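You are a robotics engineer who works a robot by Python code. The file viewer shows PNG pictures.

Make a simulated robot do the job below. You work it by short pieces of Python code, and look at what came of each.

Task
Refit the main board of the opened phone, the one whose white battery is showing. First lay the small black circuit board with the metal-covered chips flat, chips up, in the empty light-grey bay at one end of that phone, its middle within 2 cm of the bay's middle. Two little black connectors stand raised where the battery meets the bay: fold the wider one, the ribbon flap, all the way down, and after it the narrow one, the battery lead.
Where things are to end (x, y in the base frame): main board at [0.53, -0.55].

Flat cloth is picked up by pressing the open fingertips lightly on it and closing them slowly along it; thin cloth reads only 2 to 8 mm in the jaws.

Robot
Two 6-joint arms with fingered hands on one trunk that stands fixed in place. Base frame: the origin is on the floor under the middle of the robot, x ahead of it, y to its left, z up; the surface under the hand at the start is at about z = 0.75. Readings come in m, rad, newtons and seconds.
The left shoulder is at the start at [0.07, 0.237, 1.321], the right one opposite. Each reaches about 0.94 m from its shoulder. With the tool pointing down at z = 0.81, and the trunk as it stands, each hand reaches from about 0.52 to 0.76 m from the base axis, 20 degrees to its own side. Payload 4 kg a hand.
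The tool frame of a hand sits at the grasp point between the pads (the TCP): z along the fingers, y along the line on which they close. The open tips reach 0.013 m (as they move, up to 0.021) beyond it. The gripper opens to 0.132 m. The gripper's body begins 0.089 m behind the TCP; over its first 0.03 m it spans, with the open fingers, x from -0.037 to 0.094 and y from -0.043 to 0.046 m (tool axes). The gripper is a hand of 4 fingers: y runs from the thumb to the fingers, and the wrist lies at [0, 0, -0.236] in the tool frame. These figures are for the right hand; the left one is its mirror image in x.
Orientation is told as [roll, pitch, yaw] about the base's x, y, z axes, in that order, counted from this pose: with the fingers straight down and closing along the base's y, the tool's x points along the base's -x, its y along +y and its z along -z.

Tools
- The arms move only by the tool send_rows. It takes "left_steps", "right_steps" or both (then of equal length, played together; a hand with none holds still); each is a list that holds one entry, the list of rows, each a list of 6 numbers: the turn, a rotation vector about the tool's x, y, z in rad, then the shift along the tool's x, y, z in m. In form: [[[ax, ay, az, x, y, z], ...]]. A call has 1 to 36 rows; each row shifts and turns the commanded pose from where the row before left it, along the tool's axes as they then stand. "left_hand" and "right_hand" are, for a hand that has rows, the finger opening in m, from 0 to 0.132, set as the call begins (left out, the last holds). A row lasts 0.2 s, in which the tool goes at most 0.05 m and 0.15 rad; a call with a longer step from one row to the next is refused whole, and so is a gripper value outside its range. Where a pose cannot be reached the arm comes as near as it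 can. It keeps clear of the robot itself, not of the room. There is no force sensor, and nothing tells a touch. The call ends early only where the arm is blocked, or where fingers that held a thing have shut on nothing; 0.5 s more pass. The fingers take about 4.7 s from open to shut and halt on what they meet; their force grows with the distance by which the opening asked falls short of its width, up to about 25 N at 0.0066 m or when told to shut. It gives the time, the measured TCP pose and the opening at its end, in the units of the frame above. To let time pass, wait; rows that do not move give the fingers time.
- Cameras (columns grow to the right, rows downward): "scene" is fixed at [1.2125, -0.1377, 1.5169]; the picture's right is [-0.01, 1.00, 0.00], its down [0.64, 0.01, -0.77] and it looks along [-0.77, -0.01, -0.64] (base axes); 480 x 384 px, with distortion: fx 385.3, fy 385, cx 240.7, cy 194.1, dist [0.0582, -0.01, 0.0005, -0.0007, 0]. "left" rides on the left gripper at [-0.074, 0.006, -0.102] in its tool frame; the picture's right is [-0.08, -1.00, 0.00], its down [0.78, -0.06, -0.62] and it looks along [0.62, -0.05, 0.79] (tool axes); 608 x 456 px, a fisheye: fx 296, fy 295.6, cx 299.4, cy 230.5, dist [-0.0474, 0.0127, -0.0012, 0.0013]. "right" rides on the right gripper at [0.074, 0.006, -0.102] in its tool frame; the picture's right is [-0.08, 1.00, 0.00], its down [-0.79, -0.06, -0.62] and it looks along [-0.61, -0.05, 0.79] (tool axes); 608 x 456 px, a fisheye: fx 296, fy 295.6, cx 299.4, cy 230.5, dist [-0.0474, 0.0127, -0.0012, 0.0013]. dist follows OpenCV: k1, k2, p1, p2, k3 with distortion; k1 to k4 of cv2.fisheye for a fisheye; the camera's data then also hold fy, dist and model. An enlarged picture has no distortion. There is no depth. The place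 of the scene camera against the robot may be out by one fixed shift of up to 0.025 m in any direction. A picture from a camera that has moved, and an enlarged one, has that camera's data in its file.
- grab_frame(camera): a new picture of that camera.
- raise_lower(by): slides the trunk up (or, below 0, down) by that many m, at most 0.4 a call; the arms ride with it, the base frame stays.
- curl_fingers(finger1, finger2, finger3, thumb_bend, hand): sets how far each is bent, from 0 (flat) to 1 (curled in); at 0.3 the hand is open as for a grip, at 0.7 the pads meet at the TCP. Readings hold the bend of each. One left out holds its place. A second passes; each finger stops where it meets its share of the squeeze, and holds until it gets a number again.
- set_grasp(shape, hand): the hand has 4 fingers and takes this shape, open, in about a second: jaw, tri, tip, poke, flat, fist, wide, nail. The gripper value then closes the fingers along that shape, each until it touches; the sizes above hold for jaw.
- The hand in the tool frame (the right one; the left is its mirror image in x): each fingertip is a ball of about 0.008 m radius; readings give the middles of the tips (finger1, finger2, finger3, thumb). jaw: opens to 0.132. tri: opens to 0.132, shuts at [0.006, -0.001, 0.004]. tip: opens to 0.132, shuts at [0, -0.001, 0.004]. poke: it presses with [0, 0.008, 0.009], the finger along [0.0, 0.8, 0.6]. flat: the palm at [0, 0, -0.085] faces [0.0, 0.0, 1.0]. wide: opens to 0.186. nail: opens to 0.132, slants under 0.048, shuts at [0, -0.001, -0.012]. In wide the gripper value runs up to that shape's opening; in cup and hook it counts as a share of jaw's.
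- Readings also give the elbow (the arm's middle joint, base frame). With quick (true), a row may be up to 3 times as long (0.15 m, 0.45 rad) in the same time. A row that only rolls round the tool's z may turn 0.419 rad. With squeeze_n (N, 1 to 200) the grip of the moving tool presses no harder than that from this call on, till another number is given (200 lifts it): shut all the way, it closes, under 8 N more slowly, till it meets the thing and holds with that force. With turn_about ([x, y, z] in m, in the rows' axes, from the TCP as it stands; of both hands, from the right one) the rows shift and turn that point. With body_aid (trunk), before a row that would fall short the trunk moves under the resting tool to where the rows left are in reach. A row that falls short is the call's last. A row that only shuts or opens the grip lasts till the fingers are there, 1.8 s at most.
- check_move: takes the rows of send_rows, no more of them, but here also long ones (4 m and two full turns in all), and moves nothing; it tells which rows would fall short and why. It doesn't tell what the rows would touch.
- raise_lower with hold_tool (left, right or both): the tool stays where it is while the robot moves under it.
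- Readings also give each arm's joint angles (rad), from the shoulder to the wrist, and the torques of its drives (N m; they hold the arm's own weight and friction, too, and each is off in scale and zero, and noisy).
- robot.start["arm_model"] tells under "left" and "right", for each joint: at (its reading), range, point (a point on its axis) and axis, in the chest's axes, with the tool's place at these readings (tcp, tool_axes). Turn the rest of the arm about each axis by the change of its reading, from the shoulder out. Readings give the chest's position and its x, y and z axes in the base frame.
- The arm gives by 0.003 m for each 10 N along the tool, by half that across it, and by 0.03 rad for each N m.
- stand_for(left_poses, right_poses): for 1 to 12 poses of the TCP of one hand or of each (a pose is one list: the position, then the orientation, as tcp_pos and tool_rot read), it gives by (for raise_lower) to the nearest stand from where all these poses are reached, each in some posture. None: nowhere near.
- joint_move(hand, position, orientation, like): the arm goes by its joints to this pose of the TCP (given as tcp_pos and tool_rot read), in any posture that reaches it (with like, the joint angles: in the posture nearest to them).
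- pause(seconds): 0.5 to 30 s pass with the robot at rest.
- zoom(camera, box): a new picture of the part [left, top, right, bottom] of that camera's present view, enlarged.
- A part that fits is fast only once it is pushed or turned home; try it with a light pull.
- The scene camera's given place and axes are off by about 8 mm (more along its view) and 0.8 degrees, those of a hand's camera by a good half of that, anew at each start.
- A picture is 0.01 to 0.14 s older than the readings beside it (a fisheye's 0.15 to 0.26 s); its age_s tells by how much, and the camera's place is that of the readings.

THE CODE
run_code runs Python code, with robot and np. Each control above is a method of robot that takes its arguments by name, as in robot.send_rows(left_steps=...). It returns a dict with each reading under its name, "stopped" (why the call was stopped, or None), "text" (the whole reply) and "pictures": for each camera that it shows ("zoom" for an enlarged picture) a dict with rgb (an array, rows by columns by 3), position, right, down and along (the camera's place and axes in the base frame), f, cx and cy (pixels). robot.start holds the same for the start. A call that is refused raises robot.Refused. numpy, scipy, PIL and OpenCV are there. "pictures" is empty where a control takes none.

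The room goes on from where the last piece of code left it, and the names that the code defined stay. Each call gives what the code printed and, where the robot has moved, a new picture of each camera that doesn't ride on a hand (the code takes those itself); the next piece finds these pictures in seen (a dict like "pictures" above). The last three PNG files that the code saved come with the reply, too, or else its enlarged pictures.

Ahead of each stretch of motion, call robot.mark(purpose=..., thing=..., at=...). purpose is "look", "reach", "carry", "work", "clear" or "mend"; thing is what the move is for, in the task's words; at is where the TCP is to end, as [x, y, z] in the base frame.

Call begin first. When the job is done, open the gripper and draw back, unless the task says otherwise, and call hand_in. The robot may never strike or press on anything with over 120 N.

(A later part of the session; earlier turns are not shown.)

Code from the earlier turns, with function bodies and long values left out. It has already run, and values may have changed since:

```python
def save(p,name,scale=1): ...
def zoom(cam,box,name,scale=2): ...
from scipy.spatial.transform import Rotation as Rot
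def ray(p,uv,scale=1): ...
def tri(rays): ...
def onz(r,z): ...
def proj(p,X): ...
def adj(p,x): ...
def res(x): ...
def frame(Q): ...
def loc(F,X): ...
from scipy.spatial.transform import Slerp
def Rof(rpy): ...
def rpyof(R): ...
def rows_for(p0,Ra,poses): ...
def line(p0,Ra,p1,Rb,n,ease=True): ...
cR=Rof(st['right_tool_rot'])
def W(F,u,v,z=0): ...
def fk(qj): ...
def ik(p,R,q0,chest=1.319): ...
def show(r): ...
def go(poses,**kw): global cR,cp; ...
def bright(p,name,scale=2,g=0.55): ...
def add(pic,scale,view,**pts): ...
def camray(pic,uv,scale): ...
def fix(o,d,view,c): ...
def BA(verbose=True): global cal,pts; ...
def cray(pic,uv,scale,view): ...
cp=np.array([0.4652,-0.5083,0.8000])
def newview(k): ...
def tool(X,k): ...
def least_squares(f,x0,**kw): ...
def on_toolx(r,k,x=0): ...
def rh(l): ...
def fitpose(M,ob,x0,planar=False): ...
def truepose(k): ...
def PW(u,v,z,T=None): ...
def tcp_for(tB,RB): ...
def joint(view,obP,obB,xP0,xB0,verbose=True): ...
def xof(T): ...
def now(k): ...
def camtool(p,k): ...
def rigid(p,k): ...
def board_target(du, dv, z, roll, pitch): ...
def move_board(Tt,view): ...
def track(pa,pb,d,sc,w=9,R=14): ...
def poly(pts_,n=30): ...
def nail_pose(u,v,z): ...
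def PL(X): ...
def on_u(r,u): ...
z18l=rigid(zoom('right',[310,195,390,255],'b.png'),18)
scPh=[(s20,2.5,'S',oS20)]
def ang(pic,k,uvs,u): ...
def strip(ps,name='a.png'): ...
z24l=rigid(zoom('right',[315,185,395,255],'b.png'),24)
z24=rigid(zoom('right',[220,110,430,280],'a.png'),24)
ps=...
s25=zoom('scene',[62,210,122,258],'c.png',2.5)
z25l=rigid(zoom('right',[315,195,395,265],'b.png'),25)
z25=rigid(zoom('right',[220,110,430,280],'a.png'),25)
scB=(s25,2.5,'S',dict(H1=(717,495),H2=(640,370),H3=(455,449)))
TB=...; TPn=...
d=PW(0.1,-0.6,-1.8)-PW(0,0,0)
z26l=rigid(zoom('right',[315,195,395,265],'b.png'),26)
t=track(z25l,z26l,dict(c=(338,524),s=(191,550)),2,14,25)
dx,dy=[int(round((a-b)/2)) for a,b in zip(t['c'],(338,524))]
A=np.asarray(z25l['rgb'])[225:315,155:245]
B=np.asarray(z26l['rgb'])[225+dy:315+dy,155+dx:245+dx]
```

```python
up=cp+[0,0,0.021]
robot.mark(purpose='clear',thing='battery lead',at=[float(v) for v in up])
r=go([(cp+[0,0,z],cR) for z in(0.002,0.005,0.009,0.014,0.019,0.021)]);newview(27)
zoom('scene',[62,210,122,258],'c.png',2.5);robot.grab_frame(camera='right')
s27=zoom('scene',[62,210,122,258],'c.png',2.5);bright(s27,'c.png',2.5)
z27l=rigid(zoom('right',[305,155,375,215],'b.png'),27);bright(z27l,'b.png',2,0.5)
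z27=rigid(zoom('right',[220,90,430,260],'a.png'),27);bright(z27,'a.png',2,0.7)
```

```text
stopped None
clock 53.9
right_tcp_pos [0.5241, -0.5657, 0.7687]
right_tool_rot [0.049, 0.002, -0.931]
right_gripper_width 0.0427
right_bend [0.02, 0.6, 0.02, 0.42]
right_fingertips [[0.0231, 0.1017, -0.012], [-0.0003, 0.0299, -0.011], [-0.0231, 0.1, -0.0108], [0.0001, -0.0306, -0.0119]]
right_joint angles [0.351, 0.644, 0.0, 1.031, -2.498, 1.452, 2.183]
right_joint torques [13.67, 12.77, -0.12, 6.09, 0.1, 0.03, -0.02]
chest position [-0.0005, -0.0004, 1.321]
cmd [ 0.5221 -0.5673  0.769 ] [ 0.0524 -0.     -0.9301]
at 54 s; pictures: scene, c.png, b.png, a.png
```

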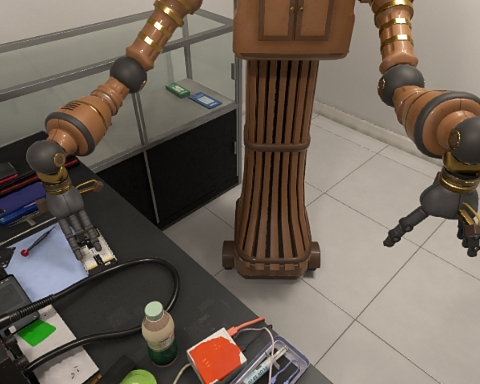

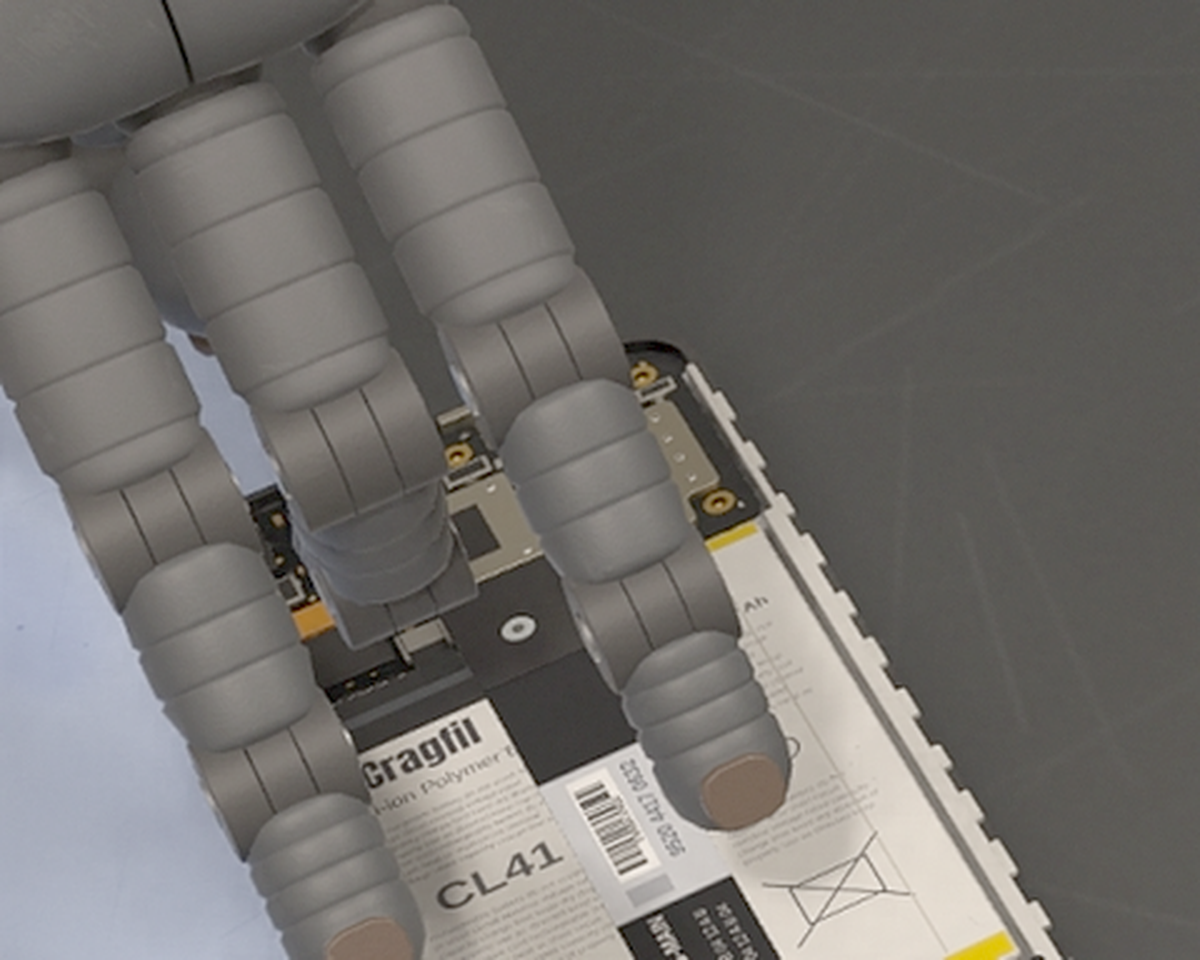

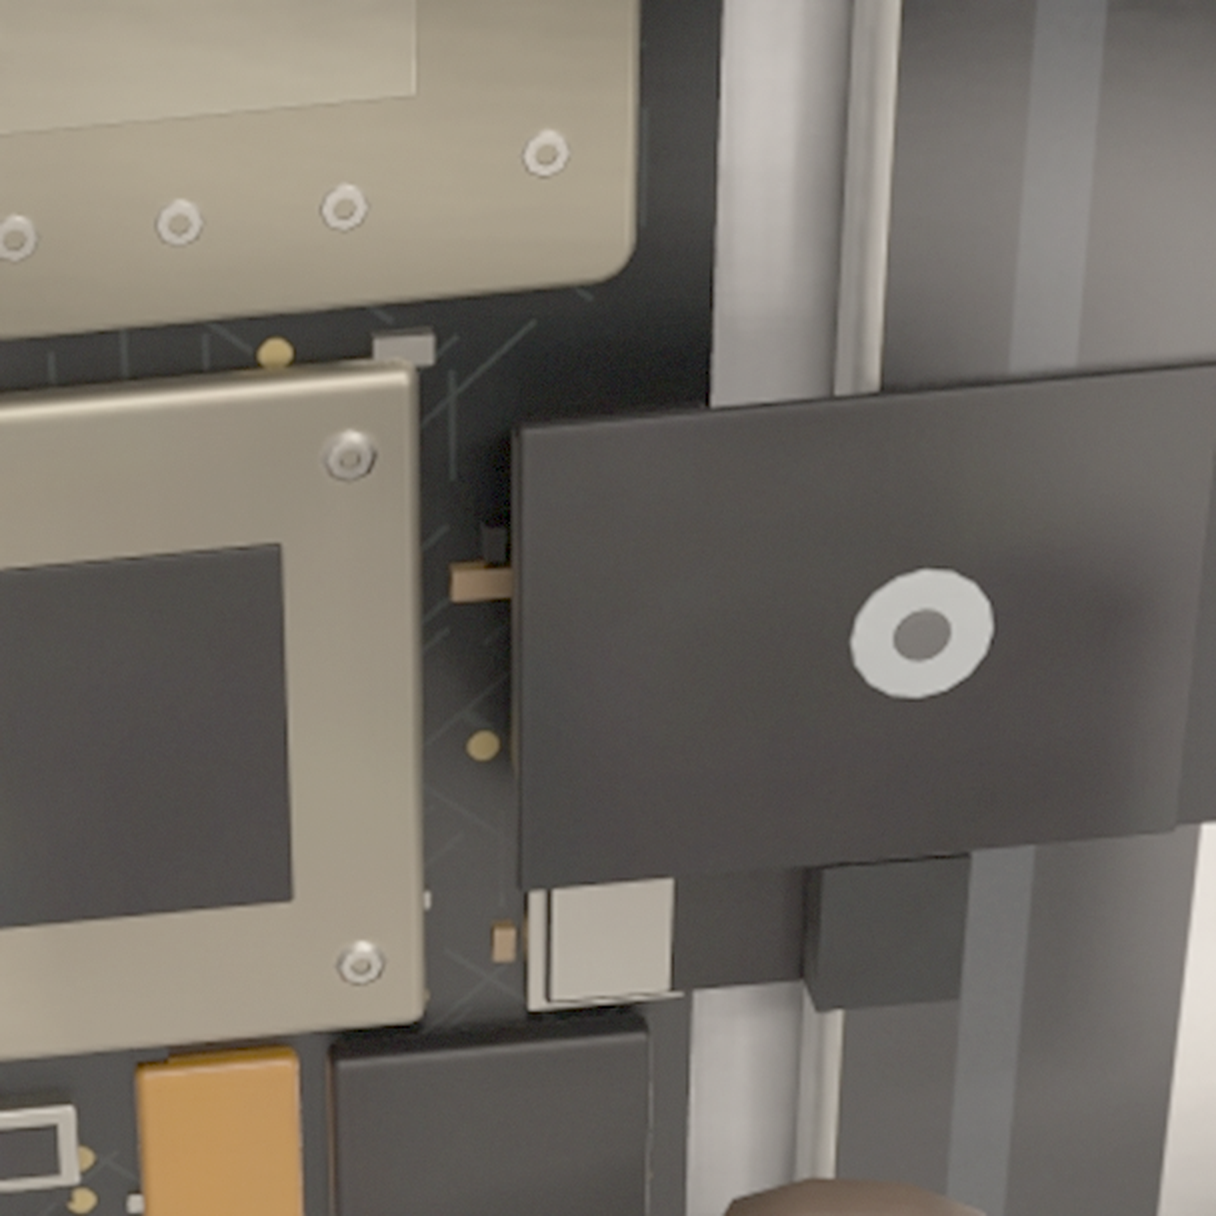

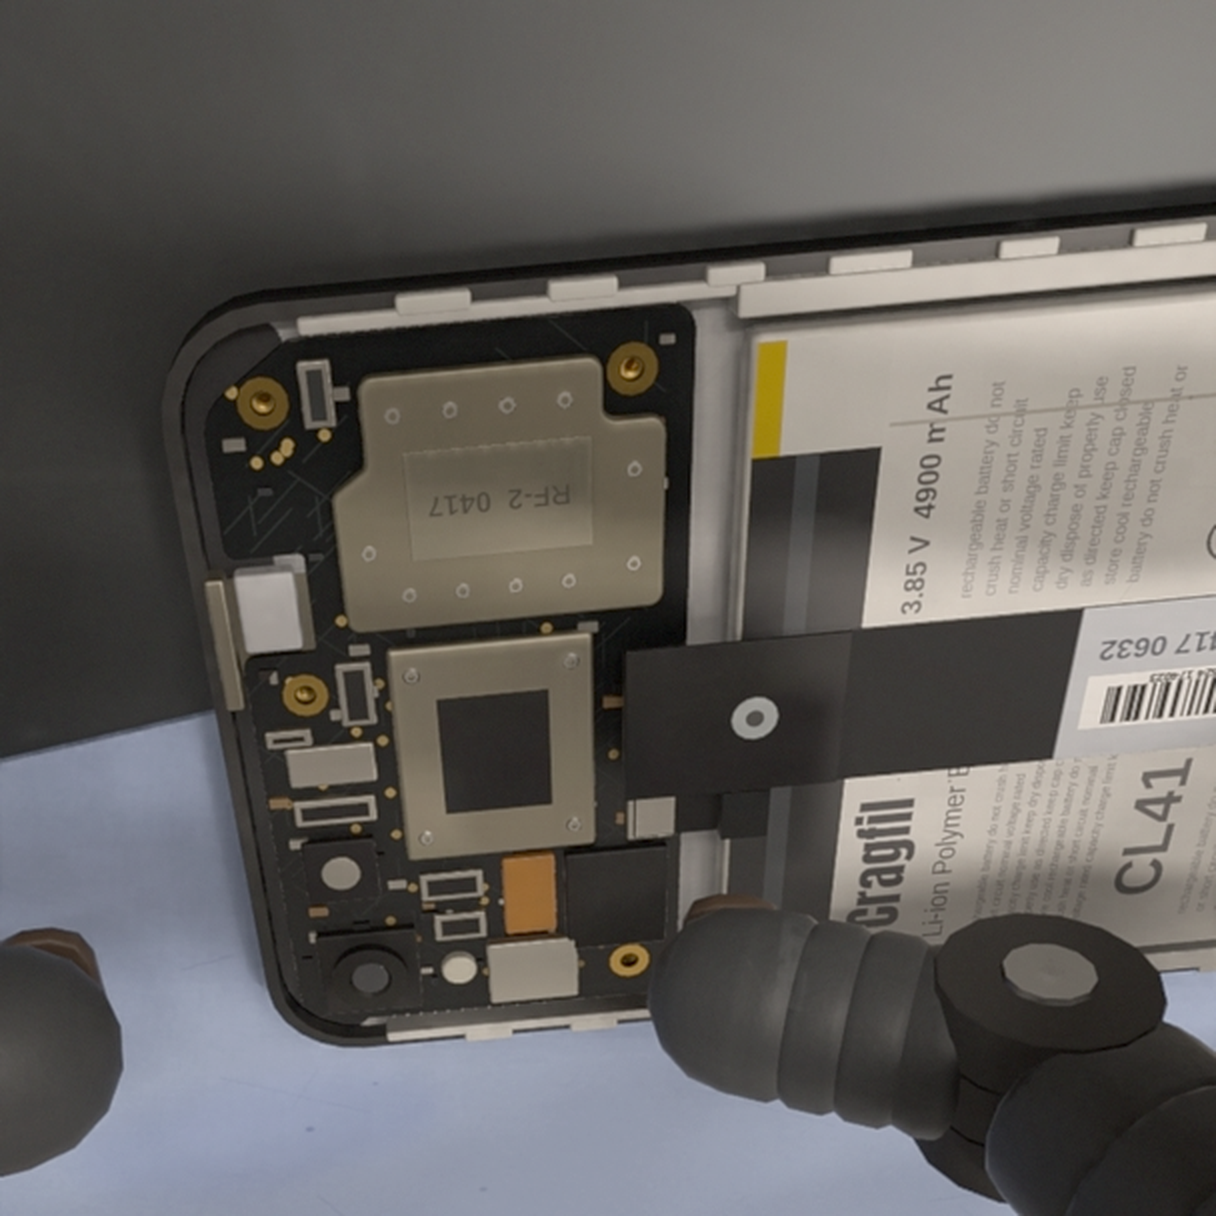

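```python
end=np.array([0.45,-0.52,0.93])
robot.mark(purpose='clear',thing='phone',at=[float(v) for v in end])
n=14;ps=[]
Rend=Rof([0,0,-0.93]);sl=Slerp([0,1],Rot.from_matrix([cR,Rend]))
for i in range(1,n+1):
    t=i/n;sxy=3*t*t-2*t**3;sz=np.sin(t*np.pi/2)**1.3
    ps.append((cp+(end-cp)*[sxy,sxy,sz],sl(t).as_matrix()))
r=go(ps,right_hand=0.132);newview(28)
zoom('scene',[62,210,122,258],'c.png',2.5);robot.grab_frame(camera='right')
s28=zoom('scene',[62,210,122,258],'c.png',2.5);bright(s28,'c.png',2.5)
r28=robot.grab_frame(camera='right')['pictures']['right'];save(r28,'b.png',2)
c=proj(r28,PW(29.5,0,0));print(c)
z28=zoom('right',[int(c[0]-55),int(c[1]-45),int(c[0]+55),int(c[1]+55)],'a.png');bright(z28,'a.png',2,0.7)
```

```text
stopped None
clock 57.0
right_tcp_pos [0.4521, -0.5199, 0.9308]
right_tool_rot [0.001, -0.006, -0.932]
right_gripper_width 0.132
right_bend [0.01, 0.3, 0.02, 0.3]
right_fingertips [[0.0231, 0.1017, -0.012], [-0.0005, 0.0739, 0.0052], [-0.0231, 0.1, -0.0108], [-0.0002, -0.0758, 0.0033]]
right_joint angles [0.044, 1.03, 0.0, 1.749, -2.101, 1.702, 2.656]
right_joint torques [9.02, 14.97, 0.24, 3.57, 0.06, 0.07, -0.07]
chest position [-0.0006, -0.0005, 1.321]
cmd [ 0.45 -0.52  0.93] [ 0.    0.   -0.93]
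[352.5179 169.5243]
at 57 s; pictures: scene, c.png, b.png, a.png
```

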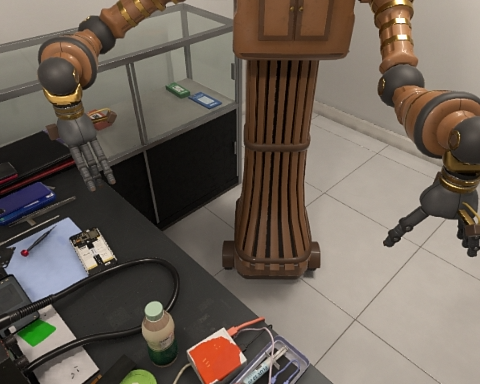

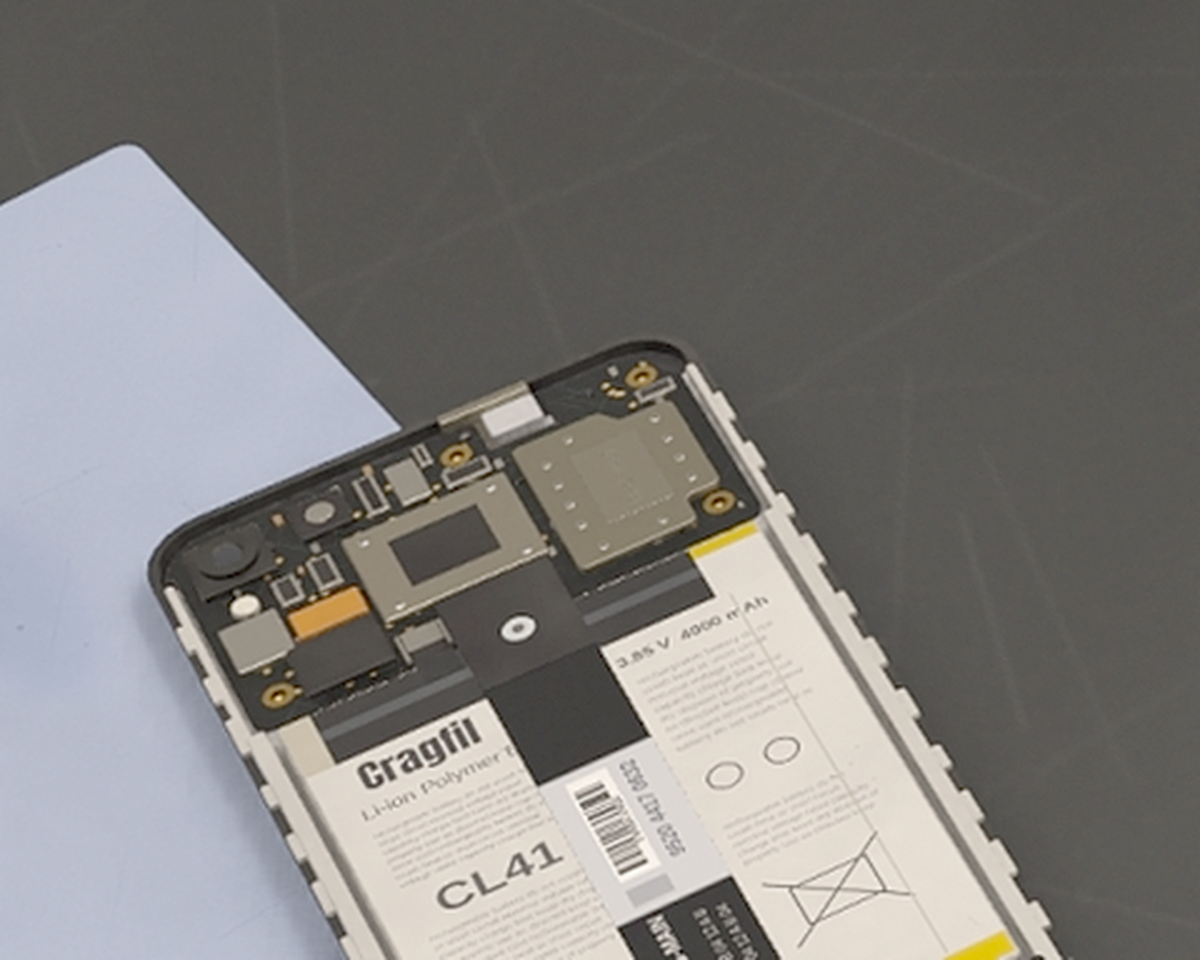

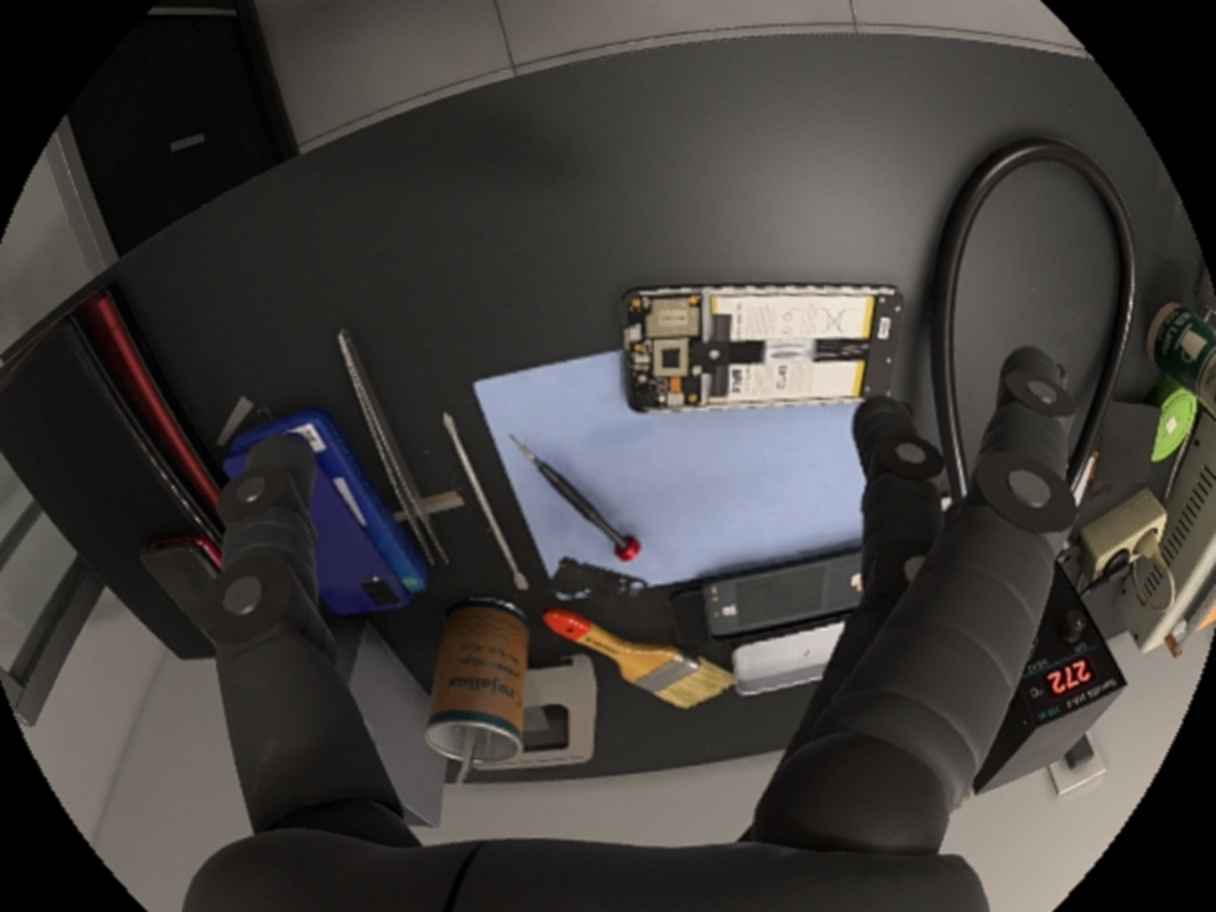

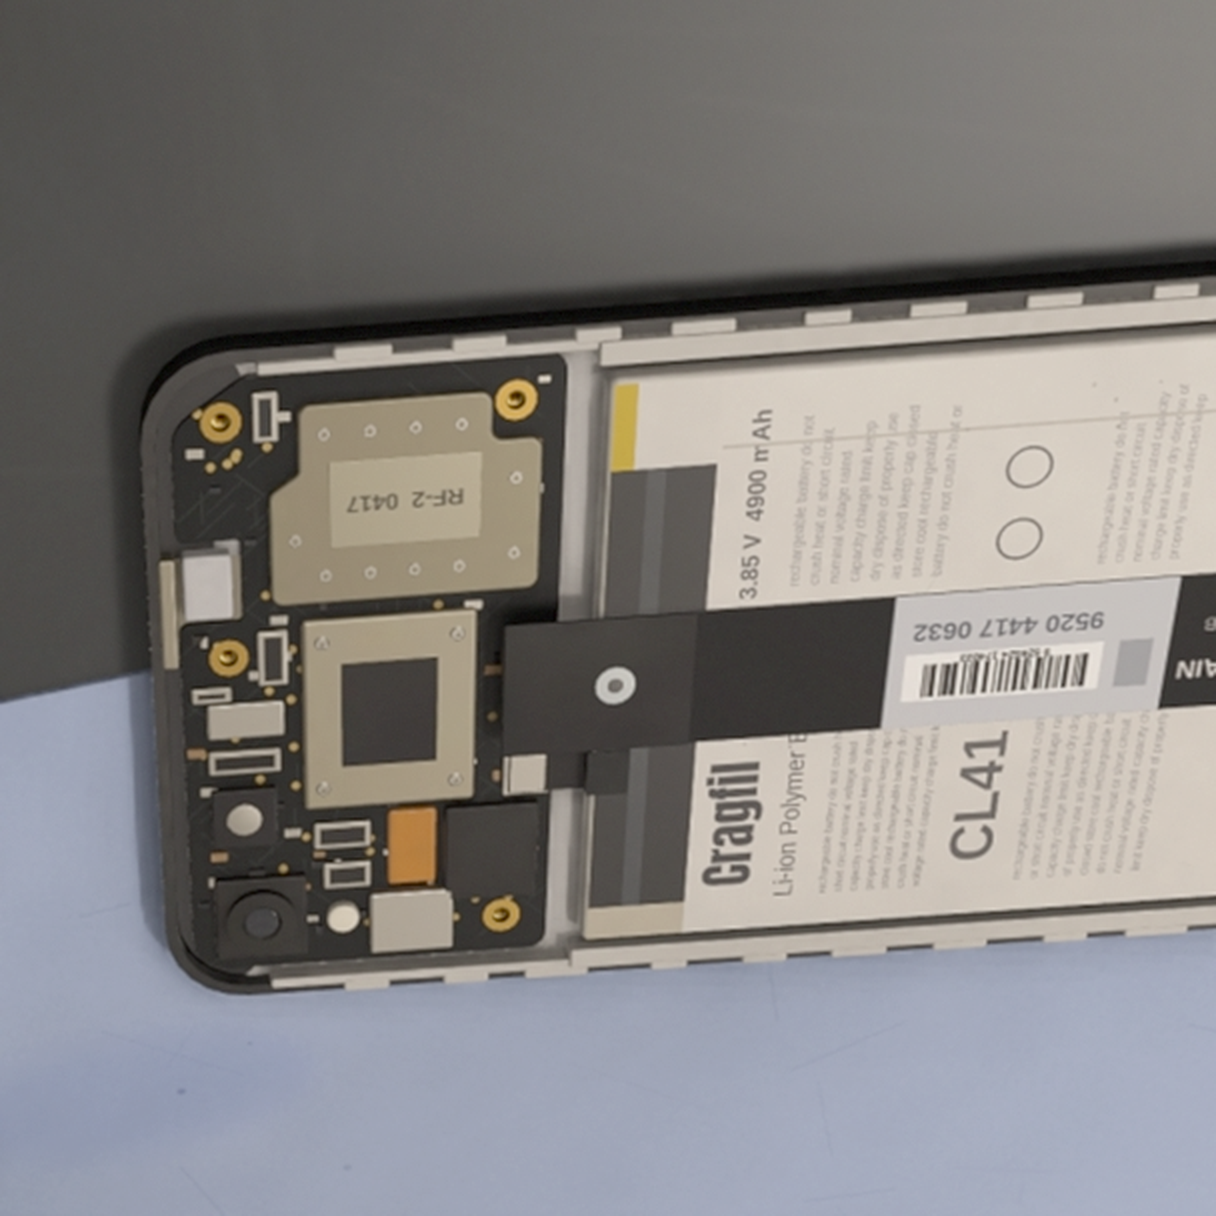

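Request:
hand_in()

```text
Handed in.
```

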